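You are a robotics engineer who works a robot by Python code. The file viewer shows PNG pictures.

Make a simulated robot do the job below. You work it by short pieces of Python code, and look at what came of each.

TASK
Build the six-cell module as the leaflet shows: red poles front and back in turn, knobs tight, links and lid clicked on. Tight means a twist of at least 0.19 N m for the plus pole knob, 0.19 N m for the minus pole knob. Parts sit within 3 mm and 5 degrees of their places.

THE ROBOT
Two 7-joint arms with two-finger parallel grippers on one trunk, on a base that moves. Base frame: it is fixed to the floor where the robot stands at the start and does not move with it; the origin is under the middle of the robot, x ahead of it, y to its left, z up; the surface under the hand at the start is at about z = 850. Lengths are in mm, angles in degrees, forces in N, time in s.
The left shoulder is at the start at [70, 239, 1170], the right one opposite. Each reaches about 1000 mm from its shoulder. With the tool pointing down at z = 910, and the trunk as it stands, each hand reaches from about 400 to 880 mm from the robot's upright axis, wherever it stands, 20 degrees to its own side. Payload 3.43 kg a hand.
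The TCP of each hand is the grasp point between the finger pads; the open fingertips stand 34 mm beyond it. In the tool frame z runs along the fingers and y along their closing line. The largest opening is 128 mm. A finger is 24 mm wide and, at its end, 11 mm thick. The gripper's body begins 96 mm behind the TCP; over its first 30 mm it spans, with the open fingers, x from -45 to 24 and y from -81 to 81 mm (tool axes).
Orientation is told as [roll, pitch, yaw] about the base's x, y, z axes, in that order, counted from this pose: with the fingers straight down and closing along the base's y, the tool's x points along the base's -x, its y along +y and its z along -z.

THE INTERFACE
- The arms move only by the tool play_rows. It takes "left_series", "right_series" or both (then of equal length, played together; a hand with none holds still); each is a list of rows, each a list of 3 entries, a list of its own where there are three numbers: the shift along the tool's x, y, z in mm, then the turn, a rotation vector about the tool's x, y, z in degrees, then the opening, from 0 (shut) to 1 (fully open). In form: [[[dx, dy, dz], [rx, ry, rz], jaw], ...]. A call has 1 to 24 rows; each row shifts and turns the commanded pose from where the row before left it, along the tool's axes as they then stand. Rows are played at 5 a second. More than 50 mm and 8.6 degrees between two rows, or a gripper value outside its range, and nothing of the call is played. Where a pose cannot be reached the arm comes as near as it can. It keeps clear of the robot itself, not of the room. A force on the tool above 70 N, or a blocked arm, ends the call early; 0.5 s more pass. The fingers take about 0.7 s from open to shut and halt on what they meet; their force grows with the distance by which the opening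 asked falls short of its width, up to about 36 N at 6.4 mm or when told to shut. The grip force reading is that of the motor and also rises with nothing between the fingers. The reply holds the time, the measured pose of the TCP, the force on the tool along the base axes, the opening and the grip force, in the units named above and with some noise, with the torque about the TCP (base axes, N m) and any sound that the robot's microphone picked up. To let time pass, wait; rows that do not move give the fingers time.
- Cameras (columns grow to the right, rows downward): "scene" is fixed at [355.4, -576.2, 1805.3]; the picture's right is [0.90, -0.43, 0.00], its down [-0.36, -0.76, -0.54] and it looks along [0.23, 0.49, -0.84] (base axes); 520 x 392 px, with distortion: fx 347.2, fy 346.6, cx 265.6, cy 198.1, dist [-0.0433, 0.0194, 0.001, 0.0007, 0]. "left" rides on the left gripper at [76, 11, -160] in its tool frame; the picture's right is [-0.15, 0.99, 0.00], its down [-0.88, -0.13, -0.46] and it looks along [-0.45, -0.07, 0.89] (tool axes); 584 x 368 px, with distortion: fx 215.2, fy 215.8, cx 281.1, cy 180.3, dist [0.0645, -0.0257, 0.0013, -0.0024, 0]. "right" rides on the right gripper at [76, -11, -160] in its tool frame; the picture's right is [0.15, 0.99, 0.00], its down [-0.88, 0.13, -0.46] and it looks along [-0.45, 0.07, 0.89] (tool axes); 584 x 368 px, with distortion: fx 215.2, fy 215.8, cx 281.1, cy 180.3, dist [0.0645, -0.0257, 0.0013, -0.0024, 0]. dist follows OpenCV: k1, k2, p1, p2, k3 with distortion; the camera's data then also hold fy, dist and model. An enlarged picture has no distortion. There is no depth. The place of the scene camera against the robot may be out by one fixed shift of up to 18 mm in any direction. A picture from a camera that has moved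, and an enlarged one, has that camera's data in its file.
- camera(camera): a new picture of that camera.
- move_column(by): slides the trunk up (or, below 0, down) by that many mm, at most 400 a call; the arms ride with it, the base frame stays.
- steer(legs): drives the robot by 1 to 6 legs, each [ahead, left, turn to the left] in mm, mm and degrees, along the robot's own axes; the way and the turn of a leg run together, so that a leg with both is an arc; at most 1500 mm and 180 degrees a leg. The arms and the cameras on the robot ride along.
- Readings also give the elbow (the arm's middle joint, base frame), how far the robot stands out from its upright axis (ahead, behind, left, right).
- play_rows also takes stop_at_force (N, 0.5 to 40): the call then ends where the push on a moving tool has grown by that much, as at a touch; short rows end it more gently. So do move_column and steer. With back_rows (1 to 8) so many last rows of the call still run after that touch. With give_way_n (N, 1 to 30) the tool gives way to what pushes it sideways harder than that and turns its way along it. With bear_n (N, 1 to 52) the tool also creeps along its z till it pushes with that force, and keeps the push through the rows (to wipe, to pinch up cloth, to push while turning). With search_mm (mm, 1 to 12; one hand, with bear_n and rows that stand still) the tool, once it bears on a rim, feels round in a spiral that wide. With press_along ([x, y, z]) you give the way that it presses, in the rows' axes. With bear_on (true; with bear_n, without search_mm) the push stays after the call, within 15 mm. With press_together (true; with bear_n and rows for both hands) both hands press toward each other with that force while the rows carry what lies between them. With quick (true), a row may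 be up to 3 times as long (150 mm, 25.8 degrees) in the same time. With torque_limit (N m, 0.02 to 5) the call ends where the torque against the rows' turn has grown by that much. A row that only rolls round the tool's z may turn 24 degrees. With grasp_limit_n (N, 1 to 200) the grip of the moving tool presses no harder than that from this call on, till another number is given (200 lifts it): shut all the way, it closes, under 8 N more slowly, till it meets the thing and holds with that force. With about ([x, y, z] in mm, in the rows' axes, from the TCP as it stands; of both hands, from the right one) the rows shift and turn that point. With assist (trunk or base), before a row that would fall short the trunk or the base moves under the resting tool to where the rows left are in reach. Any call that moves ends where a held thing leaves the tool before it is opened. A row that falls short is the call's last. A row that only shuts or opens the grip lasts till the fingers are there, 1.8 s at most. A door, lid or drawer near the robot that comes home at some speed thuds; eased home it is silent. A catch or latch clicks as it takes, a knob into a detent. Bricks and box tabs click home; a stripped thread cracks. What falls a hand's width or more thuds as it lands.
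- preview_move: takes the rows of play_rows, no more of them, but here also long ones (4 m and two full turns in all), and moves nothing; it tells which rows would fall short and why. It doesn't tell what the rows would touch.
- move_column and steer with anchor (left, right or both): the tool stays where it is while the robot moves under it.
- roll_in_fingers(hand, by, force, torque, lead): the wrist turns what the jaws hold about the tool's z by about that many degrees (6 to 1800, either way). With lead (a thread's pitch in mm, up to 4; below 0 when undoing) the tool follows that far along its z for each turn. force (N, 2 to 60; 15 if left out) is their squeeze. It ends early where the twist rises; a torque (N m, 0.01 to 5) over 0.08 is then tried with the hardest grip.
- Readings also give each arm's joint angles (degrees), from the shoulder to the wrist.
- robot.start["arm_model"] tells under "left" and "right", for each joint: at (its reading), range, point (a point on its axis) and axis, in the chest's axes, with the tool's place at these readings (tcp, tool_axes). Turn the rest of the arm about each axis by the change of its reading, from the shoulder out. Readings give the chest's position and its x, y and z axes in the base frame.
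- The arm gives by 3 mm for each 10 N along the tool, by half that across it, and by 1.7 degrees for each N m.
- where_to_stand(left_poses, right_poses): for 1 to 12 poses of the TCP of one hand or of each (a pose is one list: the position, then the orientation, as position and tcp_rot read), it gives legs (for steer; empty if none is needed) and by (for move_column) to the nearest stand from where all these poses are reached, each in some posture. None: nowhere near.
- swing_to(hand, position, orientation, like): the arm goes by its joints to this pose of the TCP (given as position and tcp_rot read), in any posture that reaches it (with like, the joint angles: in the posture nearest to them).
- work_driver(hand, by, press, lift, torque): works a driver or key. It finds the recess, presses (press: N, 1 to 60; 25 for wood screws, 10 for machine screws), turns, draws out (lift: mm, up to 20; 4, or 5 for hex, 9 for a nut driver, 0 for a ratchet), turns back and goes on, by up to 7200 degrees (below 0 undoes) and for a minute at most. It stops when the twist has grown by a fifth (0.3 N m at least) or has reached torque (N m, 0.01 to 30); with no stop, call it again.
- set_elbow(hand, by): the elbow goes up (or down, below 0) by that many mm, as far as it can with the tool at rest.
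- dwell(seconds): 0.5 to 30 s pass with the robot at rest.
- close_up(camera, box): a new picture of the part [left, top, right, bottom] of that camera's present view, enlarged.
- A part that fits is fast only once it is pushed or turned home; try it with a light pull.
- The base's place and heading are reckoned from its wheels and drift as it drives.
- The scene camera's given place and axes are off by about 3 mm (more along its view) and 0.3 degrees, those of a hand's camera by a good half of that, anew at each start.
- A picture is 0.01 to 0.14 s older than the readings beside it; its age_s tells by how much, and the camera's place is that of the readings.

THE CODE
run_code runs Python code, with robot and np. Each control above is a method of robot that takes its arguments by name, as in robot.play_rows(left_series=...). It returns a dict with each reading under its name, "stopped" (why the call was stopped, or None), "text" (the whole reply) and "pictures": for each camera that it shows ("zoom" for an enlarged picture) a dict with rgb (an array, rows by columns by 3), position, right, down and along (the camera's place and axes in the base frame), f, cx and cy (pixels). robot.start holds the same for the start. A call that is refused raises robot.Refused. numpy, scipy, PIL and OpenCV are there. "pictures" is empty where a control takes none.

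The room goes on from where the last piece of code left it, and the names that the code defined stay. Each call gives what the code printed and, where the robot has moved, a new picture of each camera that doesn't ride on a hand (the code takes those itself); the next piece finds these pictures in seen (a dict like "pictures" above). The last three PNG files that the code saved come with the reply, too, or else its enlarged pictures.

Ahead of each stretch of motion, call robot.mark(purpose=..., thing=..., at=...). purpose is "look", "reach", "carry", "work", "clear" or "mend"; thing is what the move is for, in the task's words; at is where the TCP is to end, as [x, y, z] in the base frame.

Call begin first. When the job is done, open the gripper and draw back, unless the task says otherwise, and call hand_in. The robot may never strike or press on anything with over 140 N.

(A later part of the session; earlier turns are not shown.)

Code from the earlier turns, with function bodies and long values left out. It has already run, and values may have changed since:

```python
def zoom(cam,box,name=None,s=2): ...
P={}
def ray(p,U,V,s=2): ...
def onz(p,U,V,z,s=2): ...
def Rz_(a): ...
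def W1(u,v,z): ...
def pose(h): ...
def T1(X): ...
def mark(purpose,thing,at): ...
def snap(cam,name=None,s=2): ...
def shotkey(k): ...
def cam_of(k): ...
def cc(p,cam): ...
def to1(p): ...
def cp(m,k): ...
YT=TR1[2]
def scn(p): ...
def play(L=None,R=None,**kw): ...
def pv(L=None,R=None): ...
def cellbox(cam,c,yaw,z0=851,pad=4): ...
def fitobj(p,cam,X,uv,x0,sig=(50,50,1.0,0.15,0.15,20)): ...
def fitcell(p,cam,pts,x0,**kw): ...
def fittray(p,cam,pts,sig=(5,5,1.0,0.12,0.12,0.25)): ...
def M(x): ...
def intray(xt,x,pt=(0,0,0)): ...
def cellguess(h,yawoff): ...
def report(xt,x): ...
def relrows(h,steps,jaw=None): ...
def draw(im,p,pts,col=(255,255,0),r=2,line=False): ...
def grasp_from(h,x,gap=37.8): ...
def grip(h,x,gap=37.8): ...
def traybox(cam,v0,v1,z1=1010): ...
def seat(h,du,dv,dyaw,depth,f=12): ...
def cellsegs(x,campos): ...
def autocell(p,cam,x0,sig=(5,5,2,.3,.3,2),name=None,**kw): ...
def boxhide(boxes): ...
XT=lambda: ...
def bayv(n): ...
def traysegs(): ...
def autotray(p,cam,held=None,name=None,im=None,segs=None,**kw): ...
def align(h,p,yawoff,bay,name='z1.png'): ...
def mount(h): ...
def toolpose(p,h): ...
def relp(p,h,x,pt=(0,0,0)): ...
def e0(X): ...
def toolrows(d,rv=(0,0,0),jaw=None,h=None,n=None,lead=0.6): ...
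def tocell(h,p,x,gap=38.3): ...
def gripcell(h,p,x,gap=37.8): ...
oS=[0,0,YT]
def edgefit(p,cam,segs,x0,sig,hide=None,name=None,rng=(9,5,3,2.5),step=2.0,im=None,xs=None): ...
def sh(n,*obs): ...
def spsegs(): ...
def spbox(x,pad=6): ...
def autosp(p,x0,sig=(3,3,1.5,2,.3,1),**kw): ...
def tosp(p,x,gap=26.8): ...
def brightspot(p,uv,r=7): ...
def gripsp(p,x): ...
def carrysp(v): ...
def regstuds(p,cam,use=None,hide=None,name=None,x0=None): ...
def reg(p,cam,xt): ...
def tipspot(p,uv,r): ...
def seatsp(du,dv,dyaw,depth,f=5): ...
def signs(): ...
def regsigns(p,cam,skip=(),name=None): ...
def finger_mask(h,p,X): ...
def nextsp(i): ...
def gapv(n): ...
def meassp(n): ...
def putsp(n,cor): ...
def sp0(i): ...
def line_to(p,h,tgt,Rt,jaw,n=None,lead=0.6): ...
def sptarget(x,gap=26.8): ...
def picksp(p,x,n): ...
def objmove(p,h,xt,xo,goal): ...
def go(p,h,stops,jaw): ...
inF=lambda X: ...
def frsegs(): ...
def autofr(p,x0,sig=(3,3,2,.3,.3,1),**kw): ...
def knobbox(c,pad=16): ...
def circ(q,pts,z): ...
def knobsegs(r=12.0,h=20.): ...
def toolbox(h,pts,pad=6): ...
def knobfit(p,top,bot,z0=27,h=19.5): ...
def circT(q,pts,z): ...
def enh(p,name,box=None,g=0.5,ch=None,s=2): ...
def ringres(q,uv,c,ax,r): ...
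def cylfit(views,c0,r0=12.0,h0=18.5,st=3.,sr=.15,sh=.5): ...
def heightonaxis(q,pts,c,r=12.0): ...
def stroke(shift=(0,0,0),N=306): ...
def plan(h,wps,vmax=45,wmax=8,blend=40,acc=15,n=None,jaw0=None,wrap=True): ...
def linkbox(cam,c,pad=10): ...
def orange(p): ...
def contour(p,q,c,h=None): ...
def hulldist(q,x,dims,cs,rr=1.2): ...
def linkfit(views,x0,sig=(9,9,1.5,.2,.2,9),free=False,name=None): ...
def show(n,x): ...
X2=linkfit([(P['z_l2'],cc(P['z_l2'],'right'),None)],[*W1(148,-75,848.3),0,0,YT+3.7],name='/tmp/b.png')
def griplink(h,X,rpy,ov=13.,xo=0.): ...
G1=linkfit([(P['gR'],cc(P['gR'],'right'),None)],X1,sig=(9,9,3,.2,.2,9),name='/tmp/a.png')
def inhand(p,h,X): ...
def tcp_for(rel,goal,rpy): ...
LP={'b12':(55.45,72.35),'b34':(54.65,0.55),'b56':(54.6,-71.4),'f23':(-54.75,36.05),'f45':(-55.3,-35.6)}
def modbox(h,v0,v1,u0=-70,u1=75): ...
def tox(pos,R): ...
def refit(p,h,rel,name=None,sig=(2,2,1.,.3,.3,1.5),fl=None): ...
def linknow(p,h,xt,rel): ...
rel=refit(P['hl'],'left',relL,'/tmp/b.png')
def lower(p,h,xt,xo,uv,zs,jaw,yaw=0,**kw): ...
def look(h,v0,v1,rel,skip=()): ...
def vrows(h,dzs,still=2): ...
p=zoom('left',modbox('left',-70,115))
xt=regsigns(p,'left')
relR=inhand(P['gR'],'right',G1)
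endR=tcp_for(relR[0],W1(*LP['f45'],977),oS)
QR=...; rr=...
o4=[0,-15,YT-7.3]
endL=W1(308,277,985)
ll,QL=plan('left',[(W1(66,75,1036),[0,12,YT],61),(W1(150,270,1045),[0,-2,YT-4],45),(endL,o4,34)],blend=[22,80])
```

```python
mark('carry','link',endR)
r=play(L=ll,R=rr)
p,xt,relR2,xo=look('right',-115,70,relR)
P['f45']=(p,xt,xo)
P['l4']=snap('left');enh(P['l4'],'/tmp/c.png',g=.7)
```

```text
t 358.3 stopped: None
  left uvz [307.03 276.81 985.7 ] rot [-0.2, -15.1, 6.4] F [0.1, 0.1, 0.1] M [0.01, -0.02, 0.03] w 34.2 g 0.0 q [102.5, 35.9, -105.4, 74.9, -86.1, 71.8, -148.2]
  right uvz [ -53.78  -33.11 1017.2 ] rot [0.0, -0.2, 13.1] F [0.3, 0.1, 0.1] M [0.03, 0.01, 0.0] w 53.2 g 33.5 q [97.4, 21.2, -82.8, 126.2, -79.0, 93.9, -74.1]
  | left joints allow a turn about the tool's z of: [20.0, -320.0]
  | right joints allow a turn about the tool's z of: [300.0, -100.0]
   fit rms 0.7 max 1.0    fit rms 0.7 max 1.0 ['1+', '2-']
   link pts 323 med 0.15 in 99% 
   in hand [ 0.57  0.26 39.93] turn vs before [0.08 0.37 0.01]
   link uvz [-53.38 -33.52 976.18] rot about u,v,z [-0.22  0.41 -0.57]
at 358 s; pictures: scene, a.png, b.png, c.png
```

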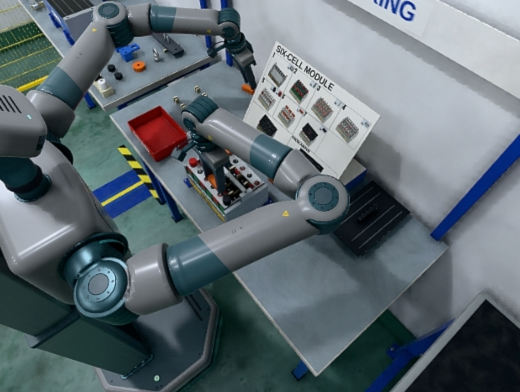

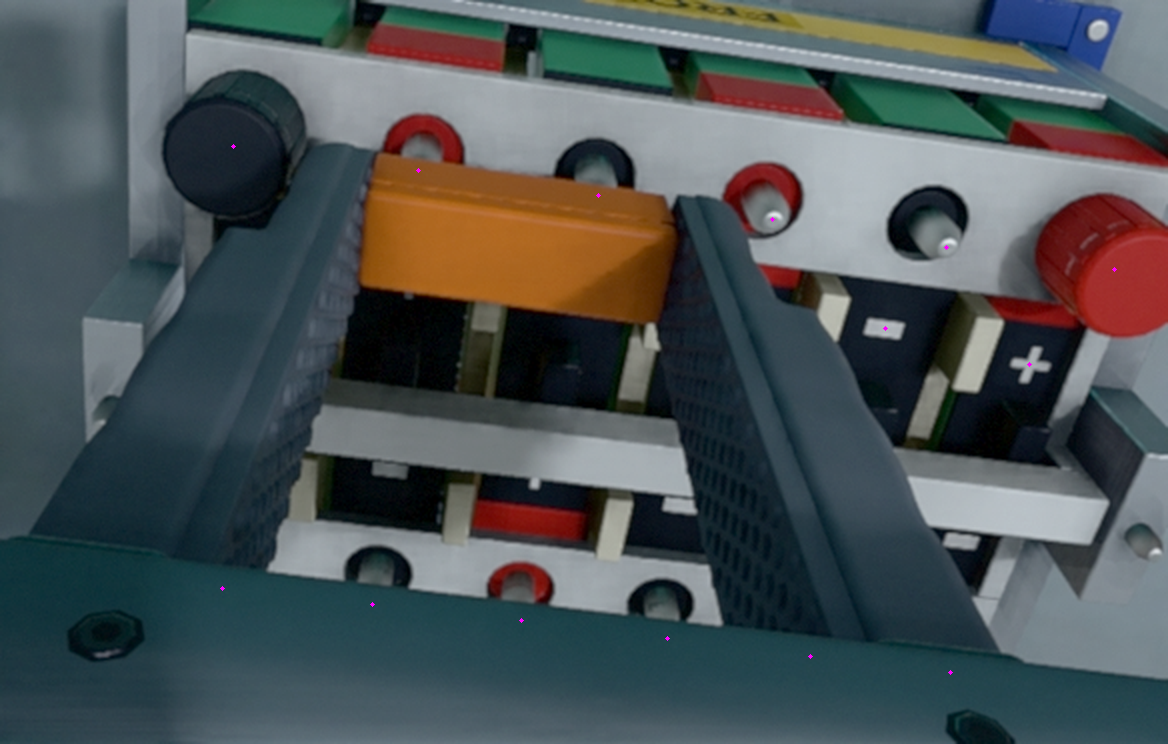

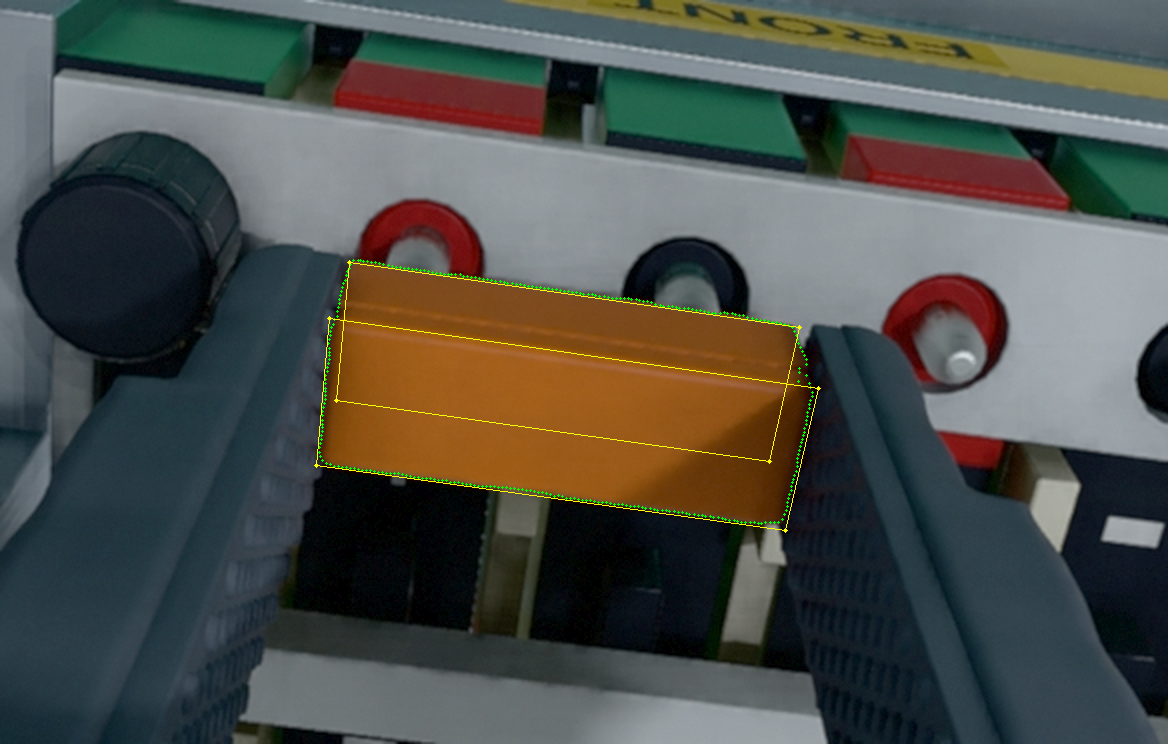

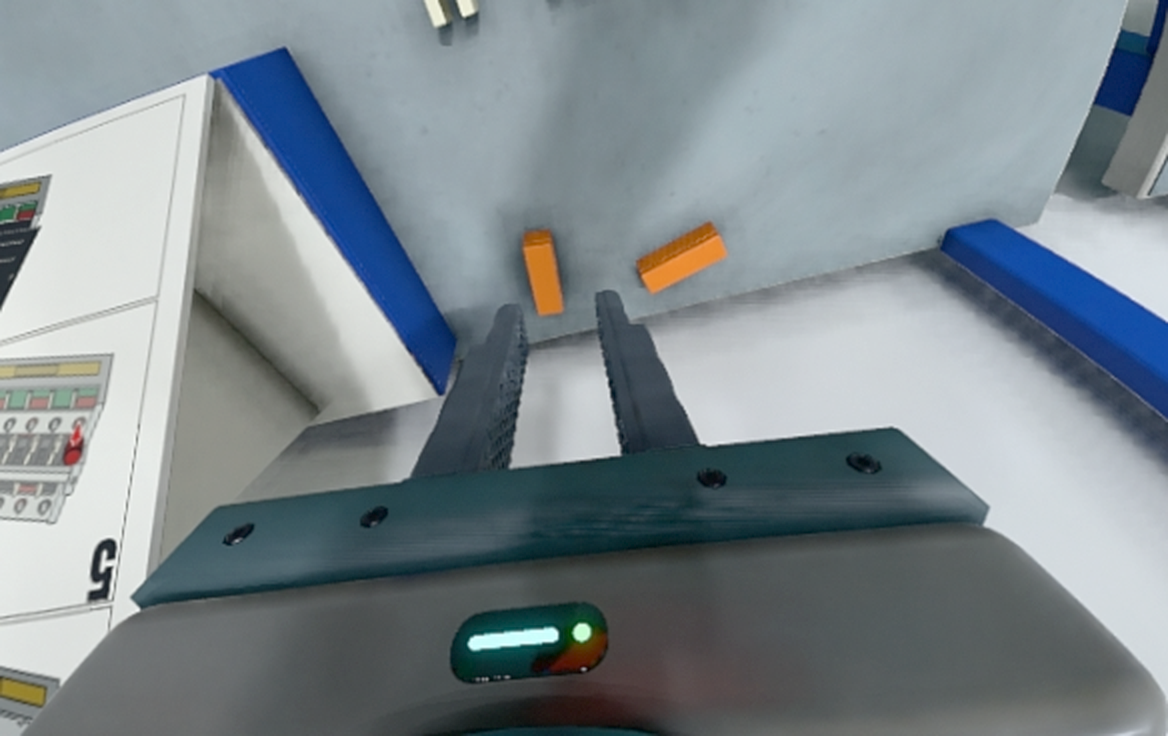

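```python
p,xt,xo=P['f45']
r=lower(p,'right',xt,xo,LP['f45'],[974,969,963,957,952,948,945,942.5,942.5,942.5],44,stop_at_force=20)
p,xt,relR3,xo=look('right',-115,70,relR2)
```

```text
t 360.9 stopped: stopped in row 10 (right hand): the force on the tool changed by as much as was asked; the commanded pose now lies on the row's line, as far along as the tool got
  right uvz [-56.02 -34.73 991.5 ] rot [0.2, -0.2, 13.8] F [-0.6, 0.0, -0.6] M [-0.11, 0.1, 0.02] w 53.2 g 32.9 q [95.6, 21.7, -84.9, 127.5, -82.0, 92.3, -74.3]
  | right joints allow a turn about the tool's z of: [250.0, -90.0]
  | heard: snap
  | stopped in row 10 (right hand): the force on the tool changed by as much as was asked; the commanded pose now lies on the row's line, as far along as the tool got
   fit rms 1.1 max 2.5    fit rms 1.0 max 2.3 ['1+', '4-', '5+']
   link pts 324 med 0.10 in 99% 
   in hand [ 0.61  0.29 39.91] turn vs before [ 0.04  0.35 -0.08]
   link uvz [-55.26 -35.21 950.71] rot about u,v,z [-0.01  0.8   0.08]
at 361 s; pictures: scene, a.png, c.png, b.png
```

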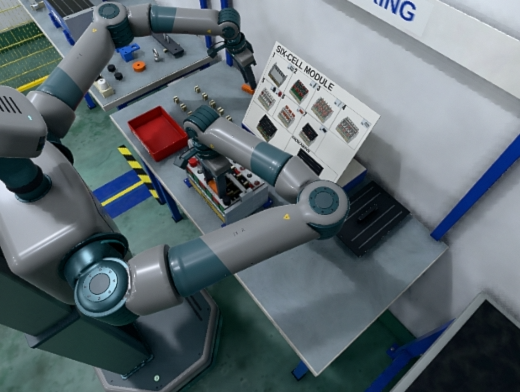

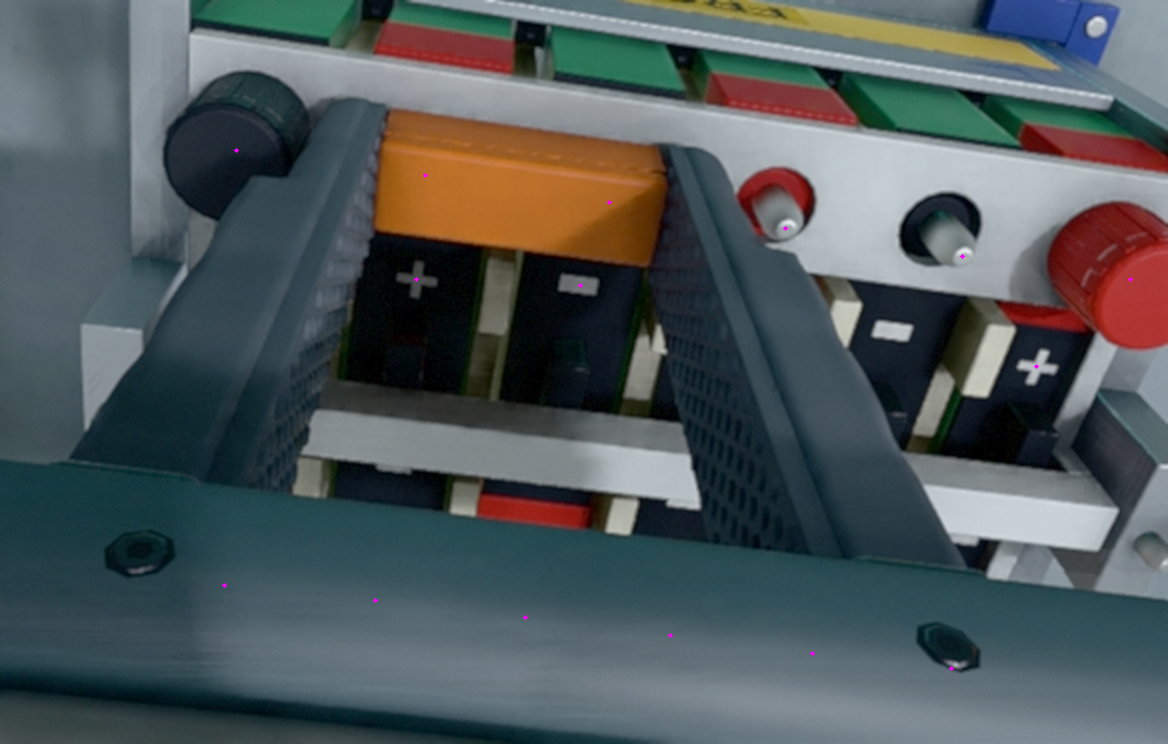

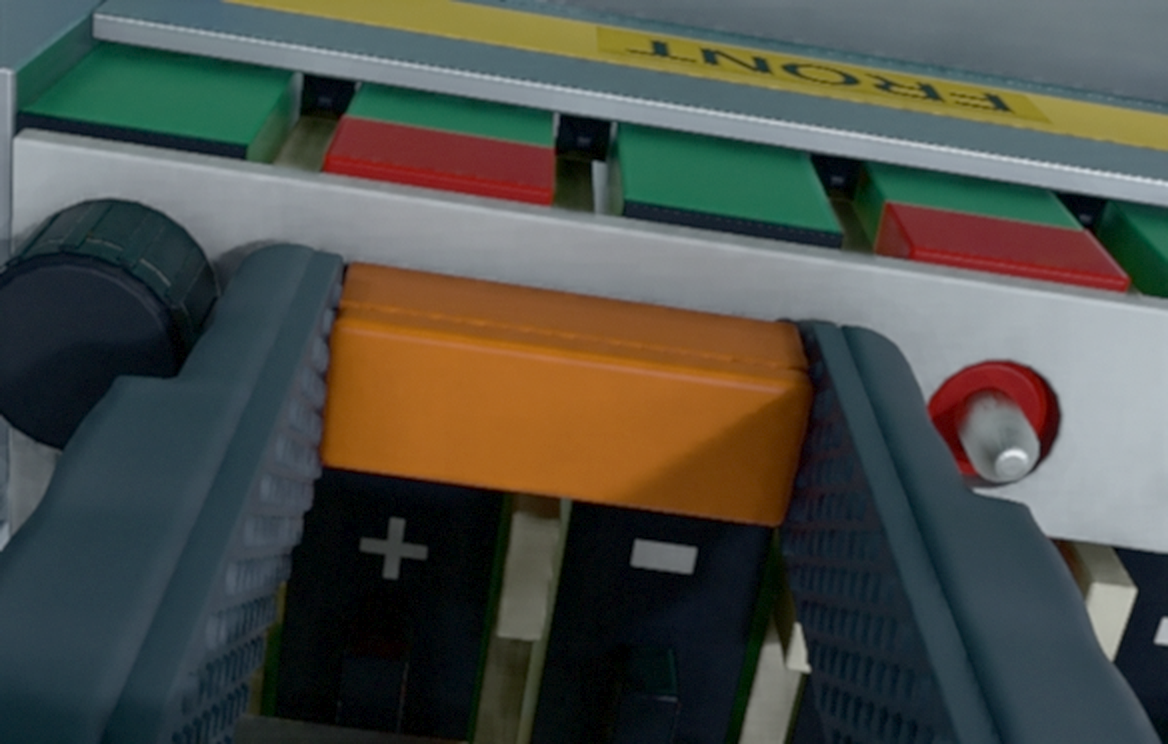

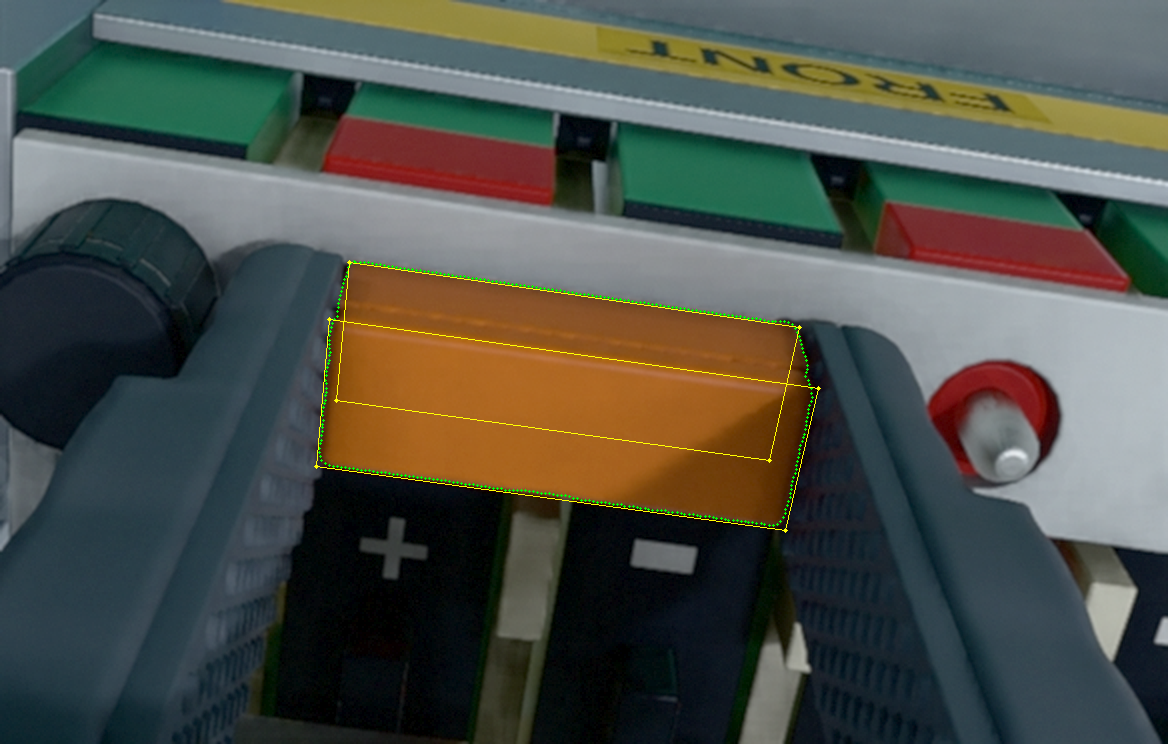

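```python
mark('work','link',pose('right')[0])
r=play(R=vrows('right',[2.0]))
P['l4']=snap('left');q=cc(P['l4'],'left')
P['z_l4']=zoom('left',linkbox('left',W1(343,257.5,867)));P['z_l5']=zoom('left',linkbox('left',W1(362,350,867)))
X4=linkfit([(P['z_l4'],cc(P['z_l4'],'left'),None)],[*W1(343,257.5,847.8),0,0,YT+82.7],name='/tmp/a.png');show('l4',X4)
X5=linkfit([(P['z_l5'],cc(P['z_l5'],'left'),None)],[*W1(362,350,847.8),0,0,YT+11],name='/tmp/b.png');show('l5',X5)
for uv,z in[((287,47),848.3),((457,342),848.3),((213,73),908),((443,395),908),((530,348),848.3),((940,250),848.3),((997,220),848.3)]:print(uv,T1(onz(q,*uv,z)))
# leaflet edge: rays against the sheet's plane
for uv in[(210,80),(190,290),(172,430),(155,560)]:
    o,d=ray(q,*uv);o=T1(o);d=Rz_(YT).T@d;s=(193+0.56*(o[2]-908)-o[0])/(d[0]-0.56*d[2]);print(uv,(o+s*d).round(1))
enh(P['l4'],'/tmp/c.png')
```

```text
t 361.5 stopped: None
  right uvz [-55.92 -34.76 991.5 ] rot [0.2, -0.2, 13.8] F [-1.2, -0.4, -3.5] M [-0.04, 0.12, -0.04] w 53.2 g 32.6 q [95.6, 21.7, -84.9, 127.5, -82.0, 92.3, -74.3]
  | right joints allow a turn about the tool's z of: [250.0, -90.0]
   link pts 292 med 0.05 in 100% l4 uvz [343.63 258.34 849.54] tilt [ 0.01 -0.1 ] yaw abs 97.14 rel 83.66 []
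   link pts 292 med 0.18 in 100% l5 uvz [358.24 349.49 849.56] tilt [0.01 0.12] yaw abs 30.05 rel 16.57 []
(287, 47) [194.72 172.38 848.3 ]
(457, 342) [389.34 171.85 848.3 ]
(213, 73) [194.96 168.31 908.  ]
(443, 395) [387.49 171.78 908.  ]
(530, 348) [412.05 225.57 848.3 ]
(940, 250) [409.61 524.99 848.3 ]
(997, 220) [395.93 554.97 848.3 ]
(210, 80) [196.6 169.6 914.4]
(190, 290) [241.4 172.2 994.5]
(172, 430) [ 263.4  172.7 1033.7]
(155, 560) [ 279.9  173.3 1063.2]
at 362 s; pictures: scene, a.png, b.png, c.png
```

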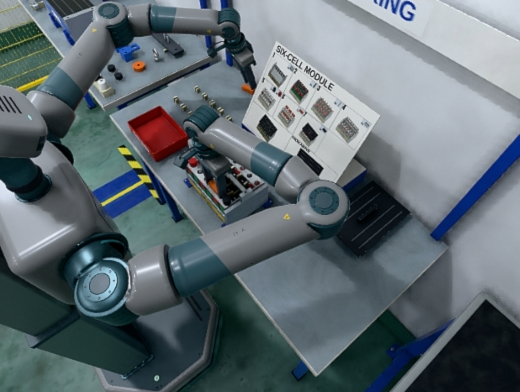

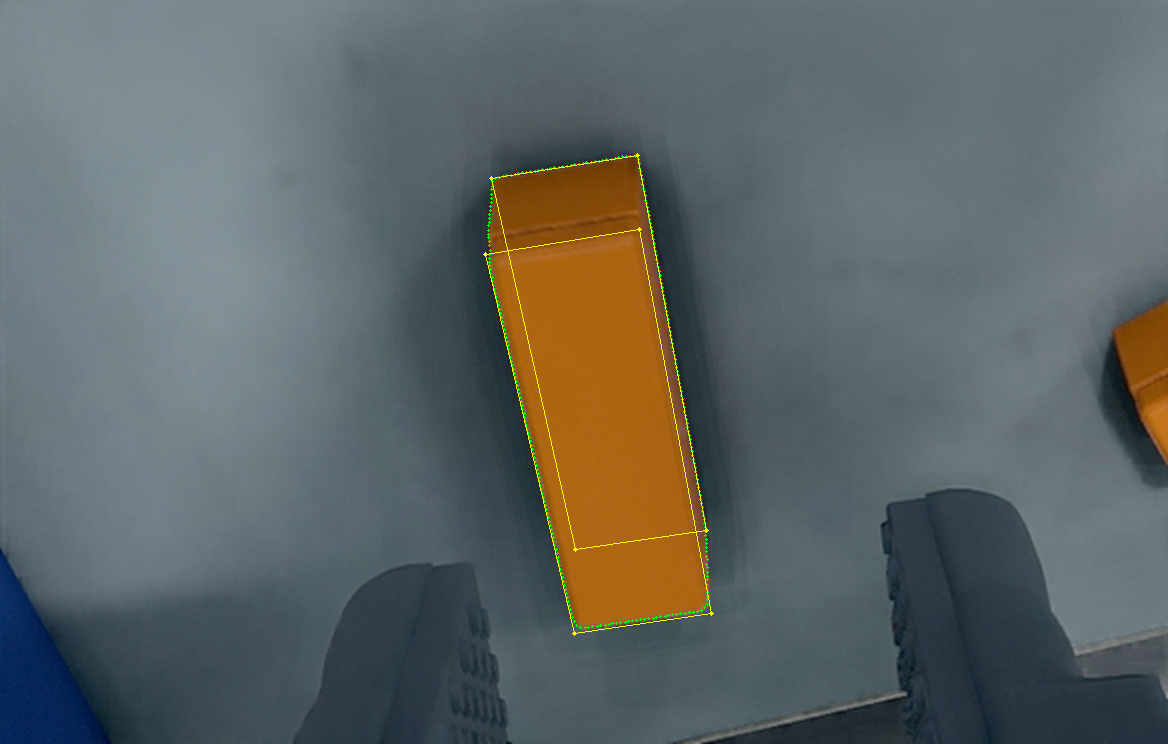

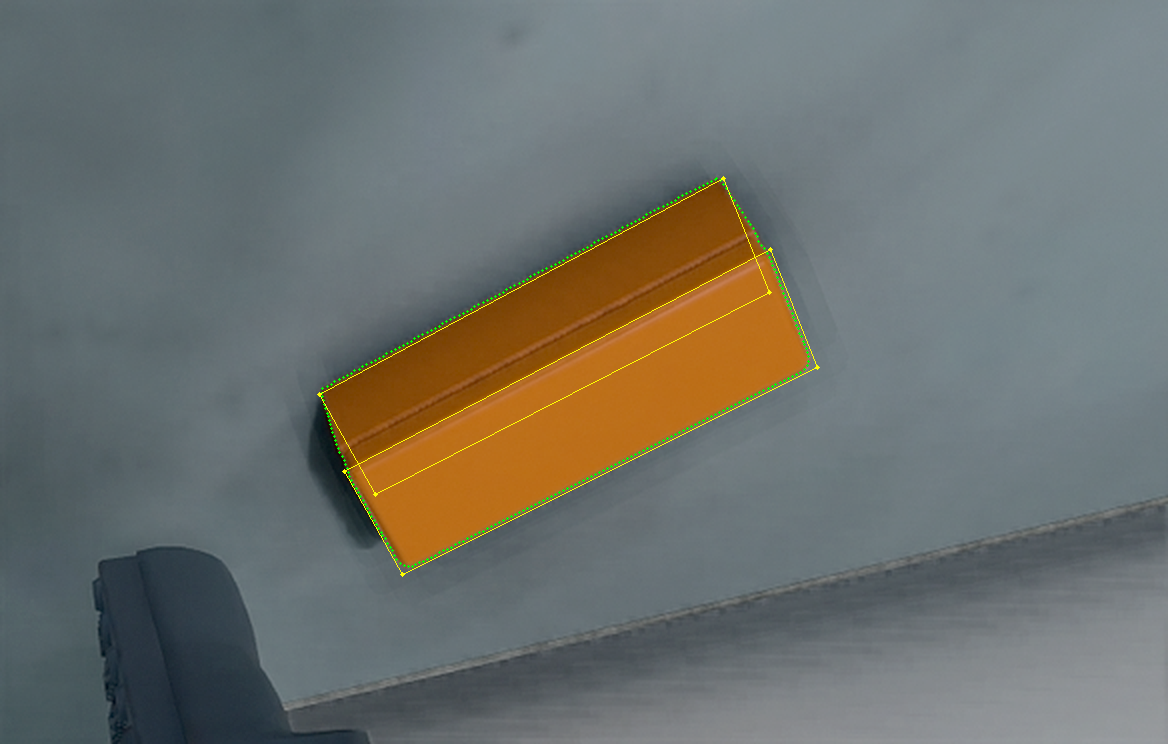

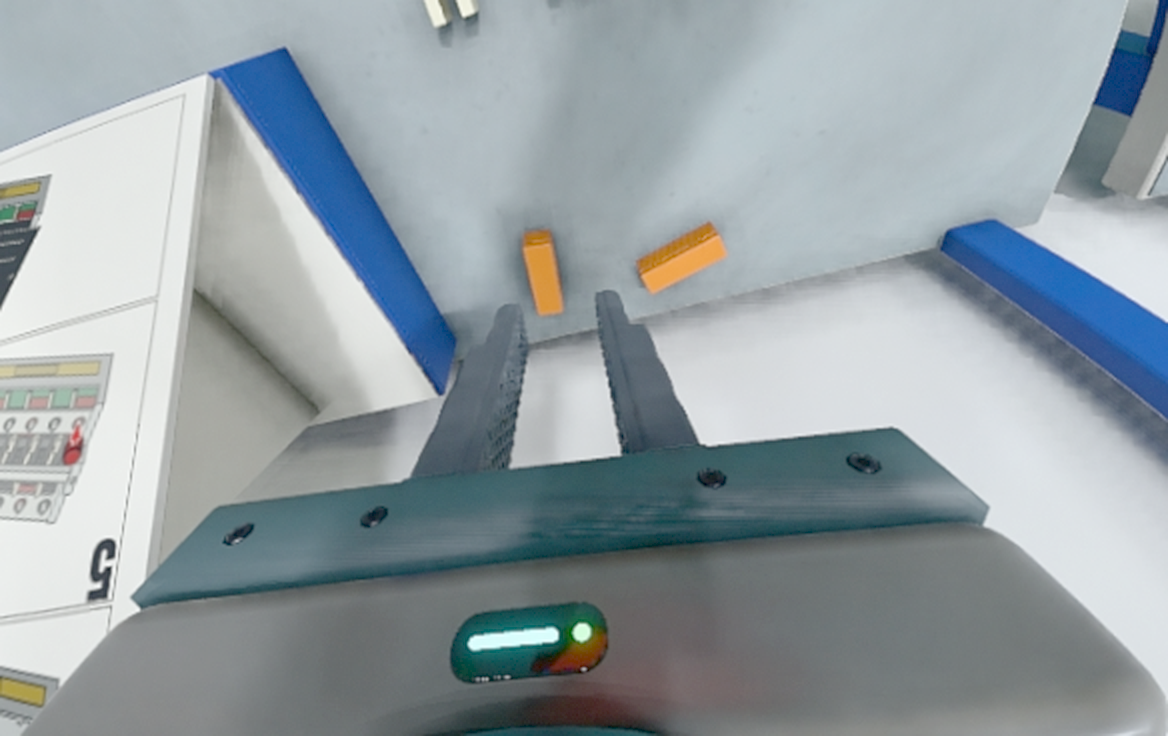

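```python
t,R=toolpose(P['l4'],'left')
def tpt(uv,ax,val):
    o,d=ray(q,*uv);o=R.T@(o-t);d=R.T@d;return (o+(val-o[ax])/d[ax]*d).round(1)
for uv in[(217,506),(131,597),(140,608),(895,428),(988,511),(130,614),(75,680),(25,735),(990,528),(1080,612),(1160,700)]:
    print(uv,tpt(uv,0,24),tpt(uv,0,30))
z=zoom('scene',[195,0,285,110],'/tmp/a.png')
z=zoom('scene',[160,110,270,200],'/tmp/b.png')
```

```text
(217, 506) [ 24.  -62.  -95.8] [  30.   -53.6 -103. ]
(131, 597) [  24.   -61.9 -113.9] [  30.   -53.5 -119. ]
(140, 608) [  24.   -58.6 -116. ] [  30.   -50.6 -120.9]
(895, 428) [ 24.   60.8 -96.2] [  30.    55.1 -103.3]
(988, 511) [  24.    60.5 -114.5] [  30.    54.8 -119.6]
(130, 614) [  24.   -59.4 -116.8] [  30.   -51.3 -121.6]
(75, 680) [  24.   -58.8 -125.7] [  30.   -50.8 -129.5]
(25, 735) [  24.   -59.4 -132.1] [  30.   -51.3 -135.1]
(990, 528) [  24.    58.6 -117.1] [  30.    53.1 -121.9]
(1080, 612) [  24.    58.6 -128.4] [  30.    53.2 -131.8]
(1160, 700) [  24.    58.3 -137.6] [  30.    52.9 -140. ]
at 362 s; pictures: a.png, b.png
```

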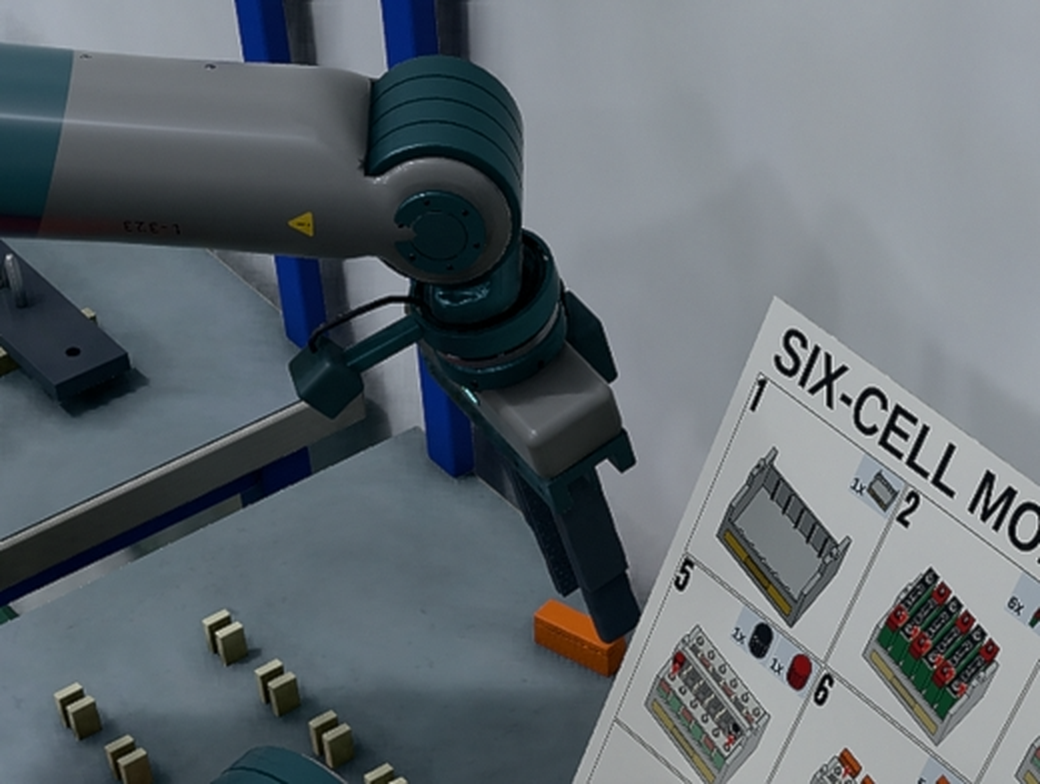

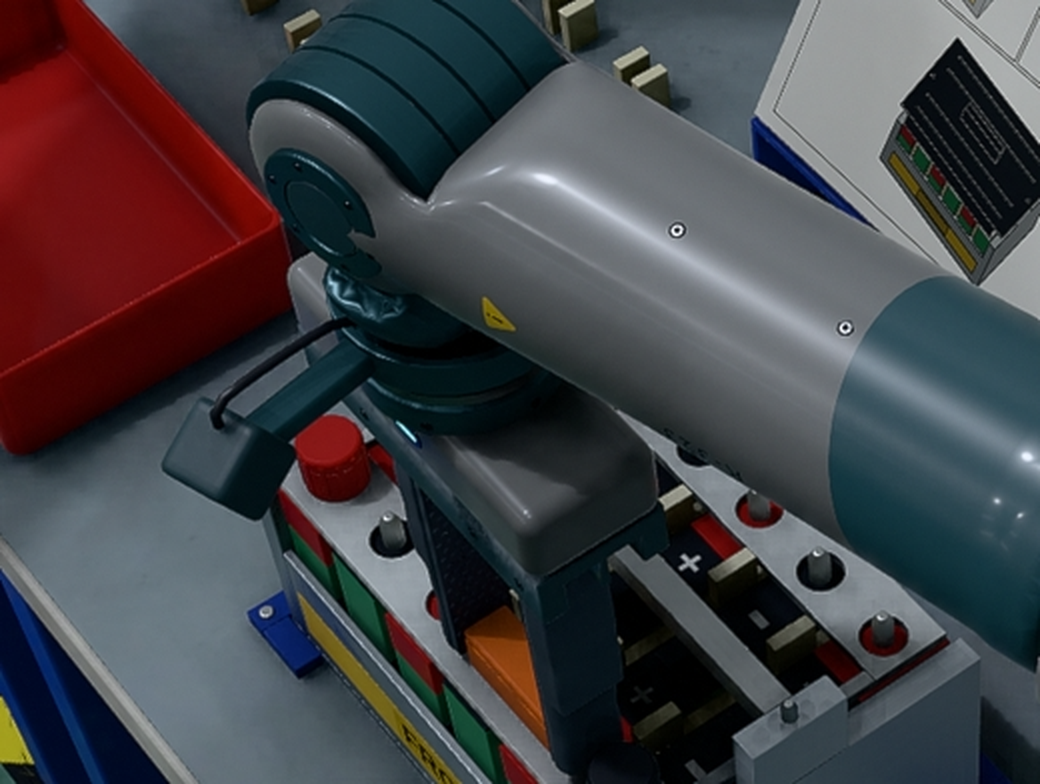

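```python
X4b=X4.copy();X4b[2]=849.0
tL,RL=griplink('left',X4b,[0,-15,X4[5]-90],ov=8.5)
ll=line_to(P['z_l4'],'left',tL,RL,32,n=9,lead=0.7)
mark('clear','link',pose('right')[0])
r=play(R=[[[0,0,0],[0,0,0],57.5/128]])
o2=[0,0,X2[5]];e2=W1(146,-75.5,935)
rr,QR=plan('right',[(W1(-56,-35,1034),oS,57.5),(W1(135,-73,1034),o2,66),(e2,o2,66)],blend=[20,55])
print(np.array([T1(q[:3]) for q in QR]).round(0));pv(ll,rr)
```

```text
t 362.3 stopped: None
  right uvz [-54.21 -35.78 993.9 ] rot [0.3, -0.1, 13.8] F [0.5, -0.7, -0.1] M [-0.01, 0.0, 0.02] w 57.1 g 0.1 q [95.7, 21.7, -84.8, 127.4, -81.8, 92.4, -74.4]
  | right joints allow a turn about the tool's z of: [250.0, -90.0]
[[ -54.  -36.  994.]
 [ -55.  -35. 1009.]
 [ -44.  -37. 1033.]
 [  -1.  -46. 1034.]
 [  42.  -55. 1034.]
 [  85.  -63. 1034.]
 [ 125.  -71. 1019.]
 [ 141.  -74.  979.]
 [ 144.  -75.  950.]
 [ 146.  -75.  935.]]
left 9 rows: every row is in reach
right 9 rows: every row is in reach
at 362 s; pictures: scene
```

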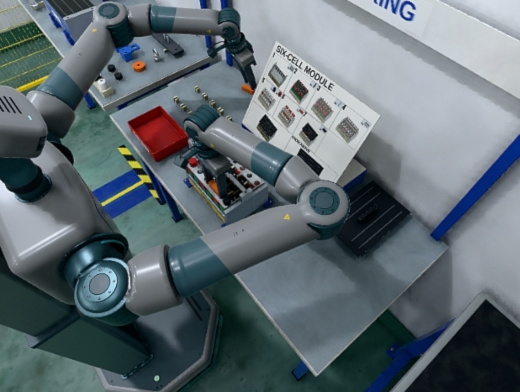

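```python
mark('reach','links',tL)
r=play(L=ll,R=rr)
P['gL']=zoom('left',toolbox('left',[(a,b,c) for a in(-40,40) for b in(-30,30) for c in(15,55)]))
G4=linkfit([(P['gL'],cc(P['gL'],'left'),None)],X4b,sig=(9,9,3,.2,.2,9),name='/tmp/a.png');show('l4',G4);print(relp(P['gL'],'left',G4,(0,0,19)).round(2),(toolpose(P['gL'],'left')[1].T@M(G4)).round(3))
P['z_l2']=zoom('right',linkbox('right',W1(147,-76,867)))
X2=linkfit([(P['z_l2'],cc(P['z_l2'],'right'),None)],[*W1(147,-76,849.3),0,0,17.3],name='/tmp/b.png');show('l2',X2);print(relp(P['z_l2'],'right',X2,(0,0,19)).round(2))
enh(snap('right'),'/tmp/c.png')
```

```text
t 364.8 stopped: None
  left uvz [333.05 262.65 894.5 ] rot [0.1, -14.9, 6.9] F [0.3, -0.1, -0.1] M [0.0, 0.01, -0.03] w 32.3 g 0.1 q [94.2, 31.1, -106.0, 67.4, -89.2, 65.5, -149.0]
  right uvz [144.7  -73.81 935.6 ] rot [-0.2, -0.2, 17.2] F [0.3, 0.8, 0.4] M [0.01, 0.02, 0.0] w 66.2 g 0.1 q [88.9, 23.4, -87.5, 94.7, -91.4, 92.1, -112.7]
  | left joints allow a turn about the tool's z of: [20.0, -320.0]
  | right joints allow a turn about the tool's z of: [280.0, -50.0]
   link pts 242 med 0.10 in 100% l4 uvz [343.53 257.84 849.63] tilt [-0.02  0.01] yaw abs 96.84 rel 83.36 []
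[-1.62 -1.08 28.07] [[-0.    0.97 -0.26]
 [ 1.    0.    0.  ]
 [ 0.   -0.26 -0.97]]
   link pts 260 med 0.09 in 100% l2 uvz [145.12 -75.5  849.04] tilt [-0.    0.13] yaw abs 17.15 rel 3.67 []
[ 0.19  0.28 65.42]
at 365 s; pictures: scene, a.png, b.png, c.png
```

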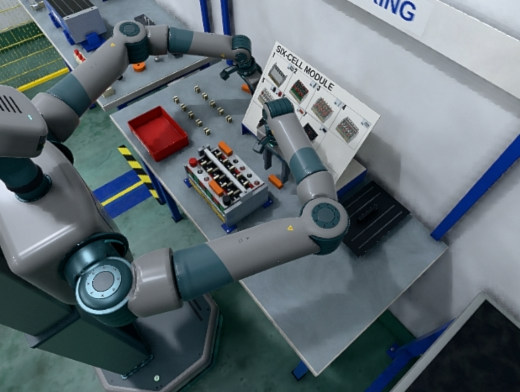

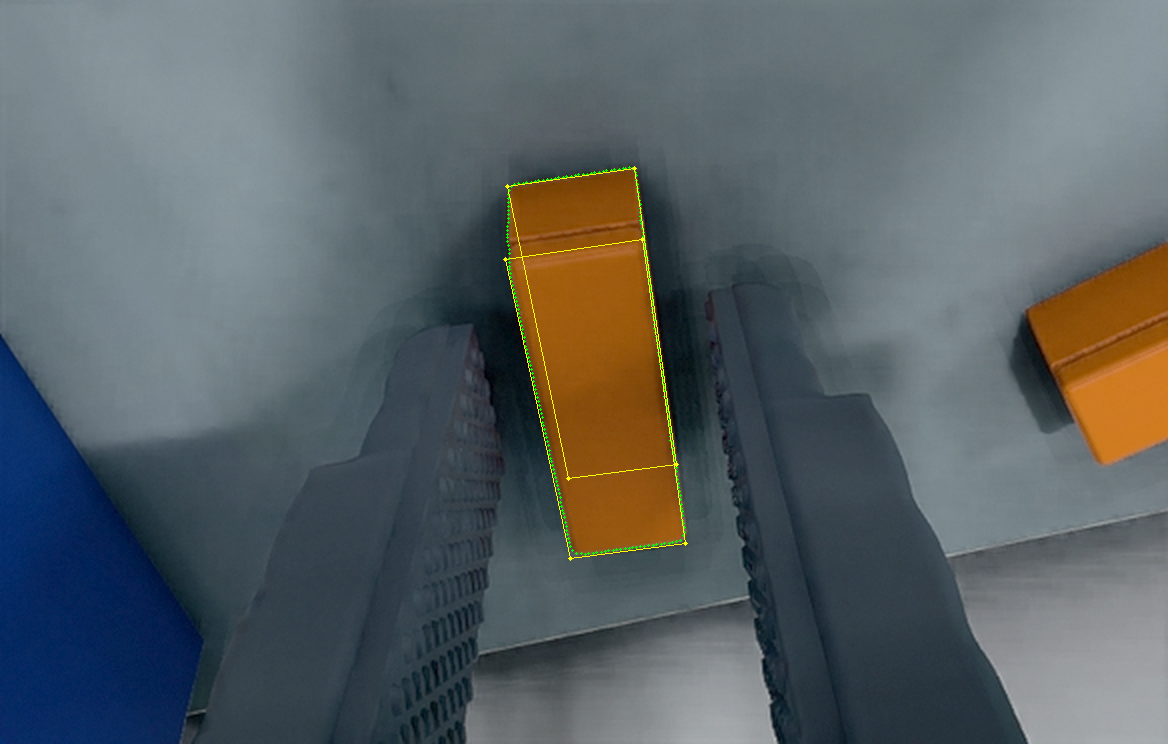

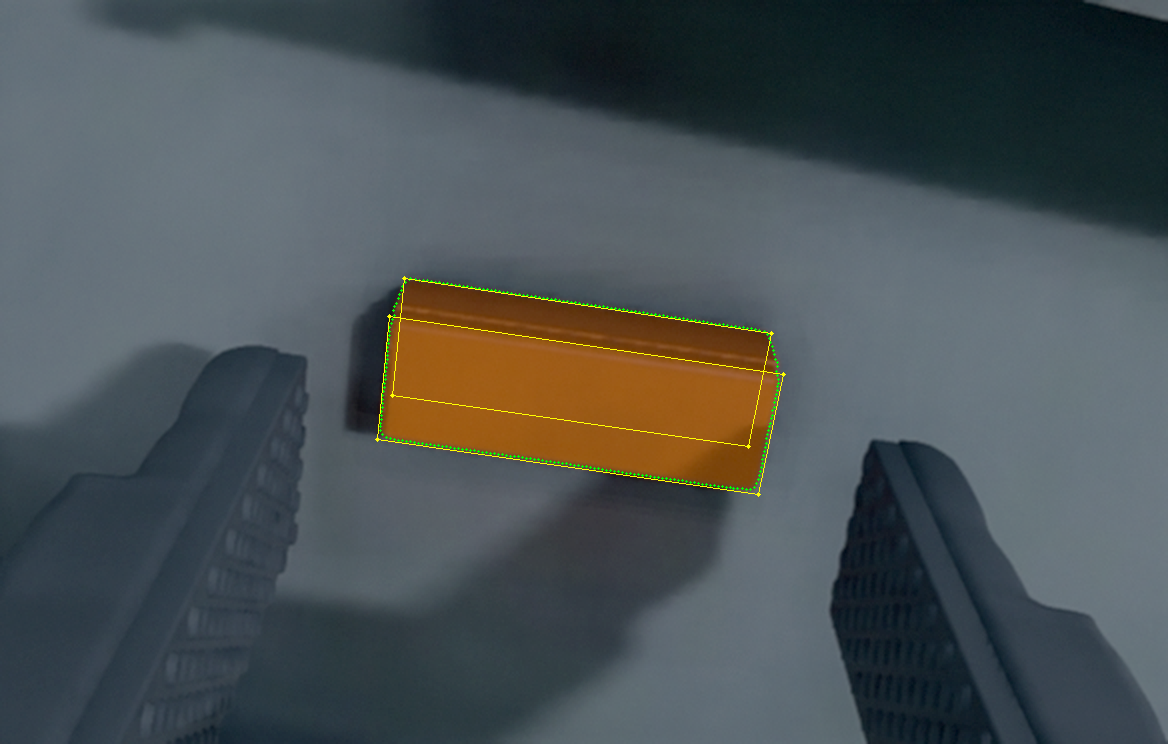

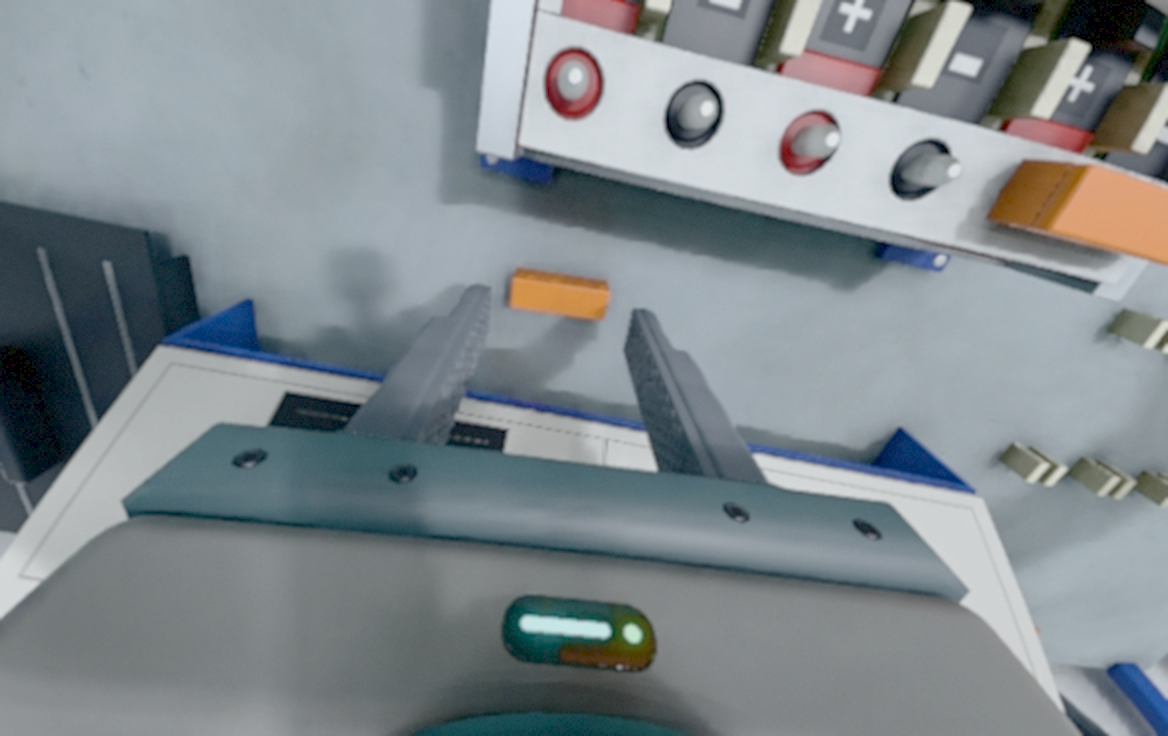

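```python
tR,RR=griplink('right',X2,[0,0,X2[5]])
rr=line_to(P['z_l2'],'right',tR,RR,66)
mark('reach','links',tR)
r=play(L=[[[0,0,0],[0,0,0],9/128]],R=rr)
relL=inhand(P['gL'],'left',G4);print(relL[0])
o=[0,-15,YT+90];end=tcp_for(relL[0],W1(*LP['f23'],978),o);print(T1(end))
ll,Q=plan('left',[(W1(300,275,1010),[0,-15,8],None),(W1(130,240,1055),[0,-15,40],None),(end+[0,0,26],o,None),(end,o,None)],blend=[70,90,22])
pv(ll);print(np.c_[np.array([T1(q[:3]) for q in Q]),Q[:,5]].round(0))
```

```text
t 366.4 stopped: None
  left uvz [333.02 262.96 894.2 ] rot [0.0, -14.9, 6.9] F [0.3, 0.5, 0.0] M [0.0, -0.03, 0.01] w 17.1 g 30.6 q [94.2, 31.1, -106.0, 67.4, -89.1, 65.5, -149.1]
  right uvz [145.   -76.45 892.2 ] rot [0.0, 0.2, 17.3] F [0.5, 2.1, 0.0] M [-0.02, 0.03, 0.01] w 66.2 g 0.1 q [85.5, 23.5, -89.1, 94.0, -94.3, 89.3, -113.5]
  | left joints allow a turn about the tool's z of: [20.0, -320.0]
  | right joints allow a turn about the tool's z of: [290.0, -50.0]
[ 3.31 -1.14 46.41]
[ -55.89   27.23 1023.69]
left 17 rows: every row is in reach
[[ 333.  263.  894.    7.]
 [ 329.  264.  908.    7.]
 [ 321.  267.  936.    7.]
 [ 305.  270.  977.    9.]
 [ 275.  268. 1009.   13.]
 [ 236.  262. 1027.   20.]
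 [ 195.  253. 1038.   28.]
 [ 158.  239. 1045.   36.]
 [ 127.  221. 1050.   44.]
 [  98.  200. 1053.   51.]
 [  74.  176. 1053.   59.]
 [  51.  149. 1053.   67.]
 [  28.  123. 1052.   75.]
 [   5.   97. 1051.   83.]
 [ -18.   71. 1051.   91.]
 [ -41.   44. 1050.   98.]
 [ -55.   28. 1038.  103.]
 [ -56.   27. 1024.  103.]]
at 366 s; pictures: scene
```

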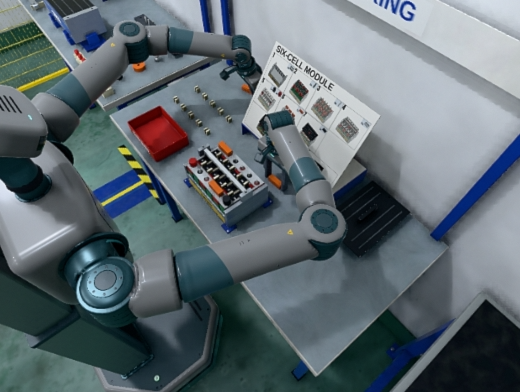

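```python
mark('carry','link',end)
r=play(L=ll)
def look(h,v0,v1,rel,skip=(),cross=False,fl=None):
    p=zoom(h,modbox(h,v0,v1));xt=regsigns(p,h,skip=skip,name='/tmp/a.png')
    a_,b_=(45,30) if cross else (25,50)
    pl=zoom(h,toolbox(h,[(a,b,c) for a in(-a_,a_) for b in(-b_,b_) for c in(15,60)]));enh(pl,'/tmp/c.png',g=.7)
    n=refit(pl,h,rel,'/tmp/b.png',fl=fl);return p,xt,n,linknow(p,h,xt,n)
p,xt,relL2,xo=look('left',-100,100,relL,cross=True);print(LP['f23'])
```

```text
t 371.1 stopped: None
  left uvz [ -53.55   26.58 1024.1 ] rot [0.0, -15.2, 103.5] F [-0.3, -0.5, -1.1] M [-0.03, 0.0, -0.02] w 17.1 g 30.6 q [120.3, 9.7, -107.2, 119.3, -65.1, 81.6, 9.9]
  | left joints allow a turn about the tool's z of: [190.0, -200.0]
   fit rms 0.7 max 1.9    fit rms 0.8 max 1.8 ['1-', '2+', '3+', '3-', '4+', '4-', '5+', '5-', '6+']
   link pts 224 med 0.22 in 68% 
   in hand [ 3.41 -1.68 46.25] turn vs before [ 0.39 -0.03  1.17]
   link uvz [-52.82  33.15 979.41] rot about u,v,z [ -0.09  -0.42 178.6 ]
(-54.75, 36.05)
at 371 s; pictures: scene, a.png, c.png, b.png
```

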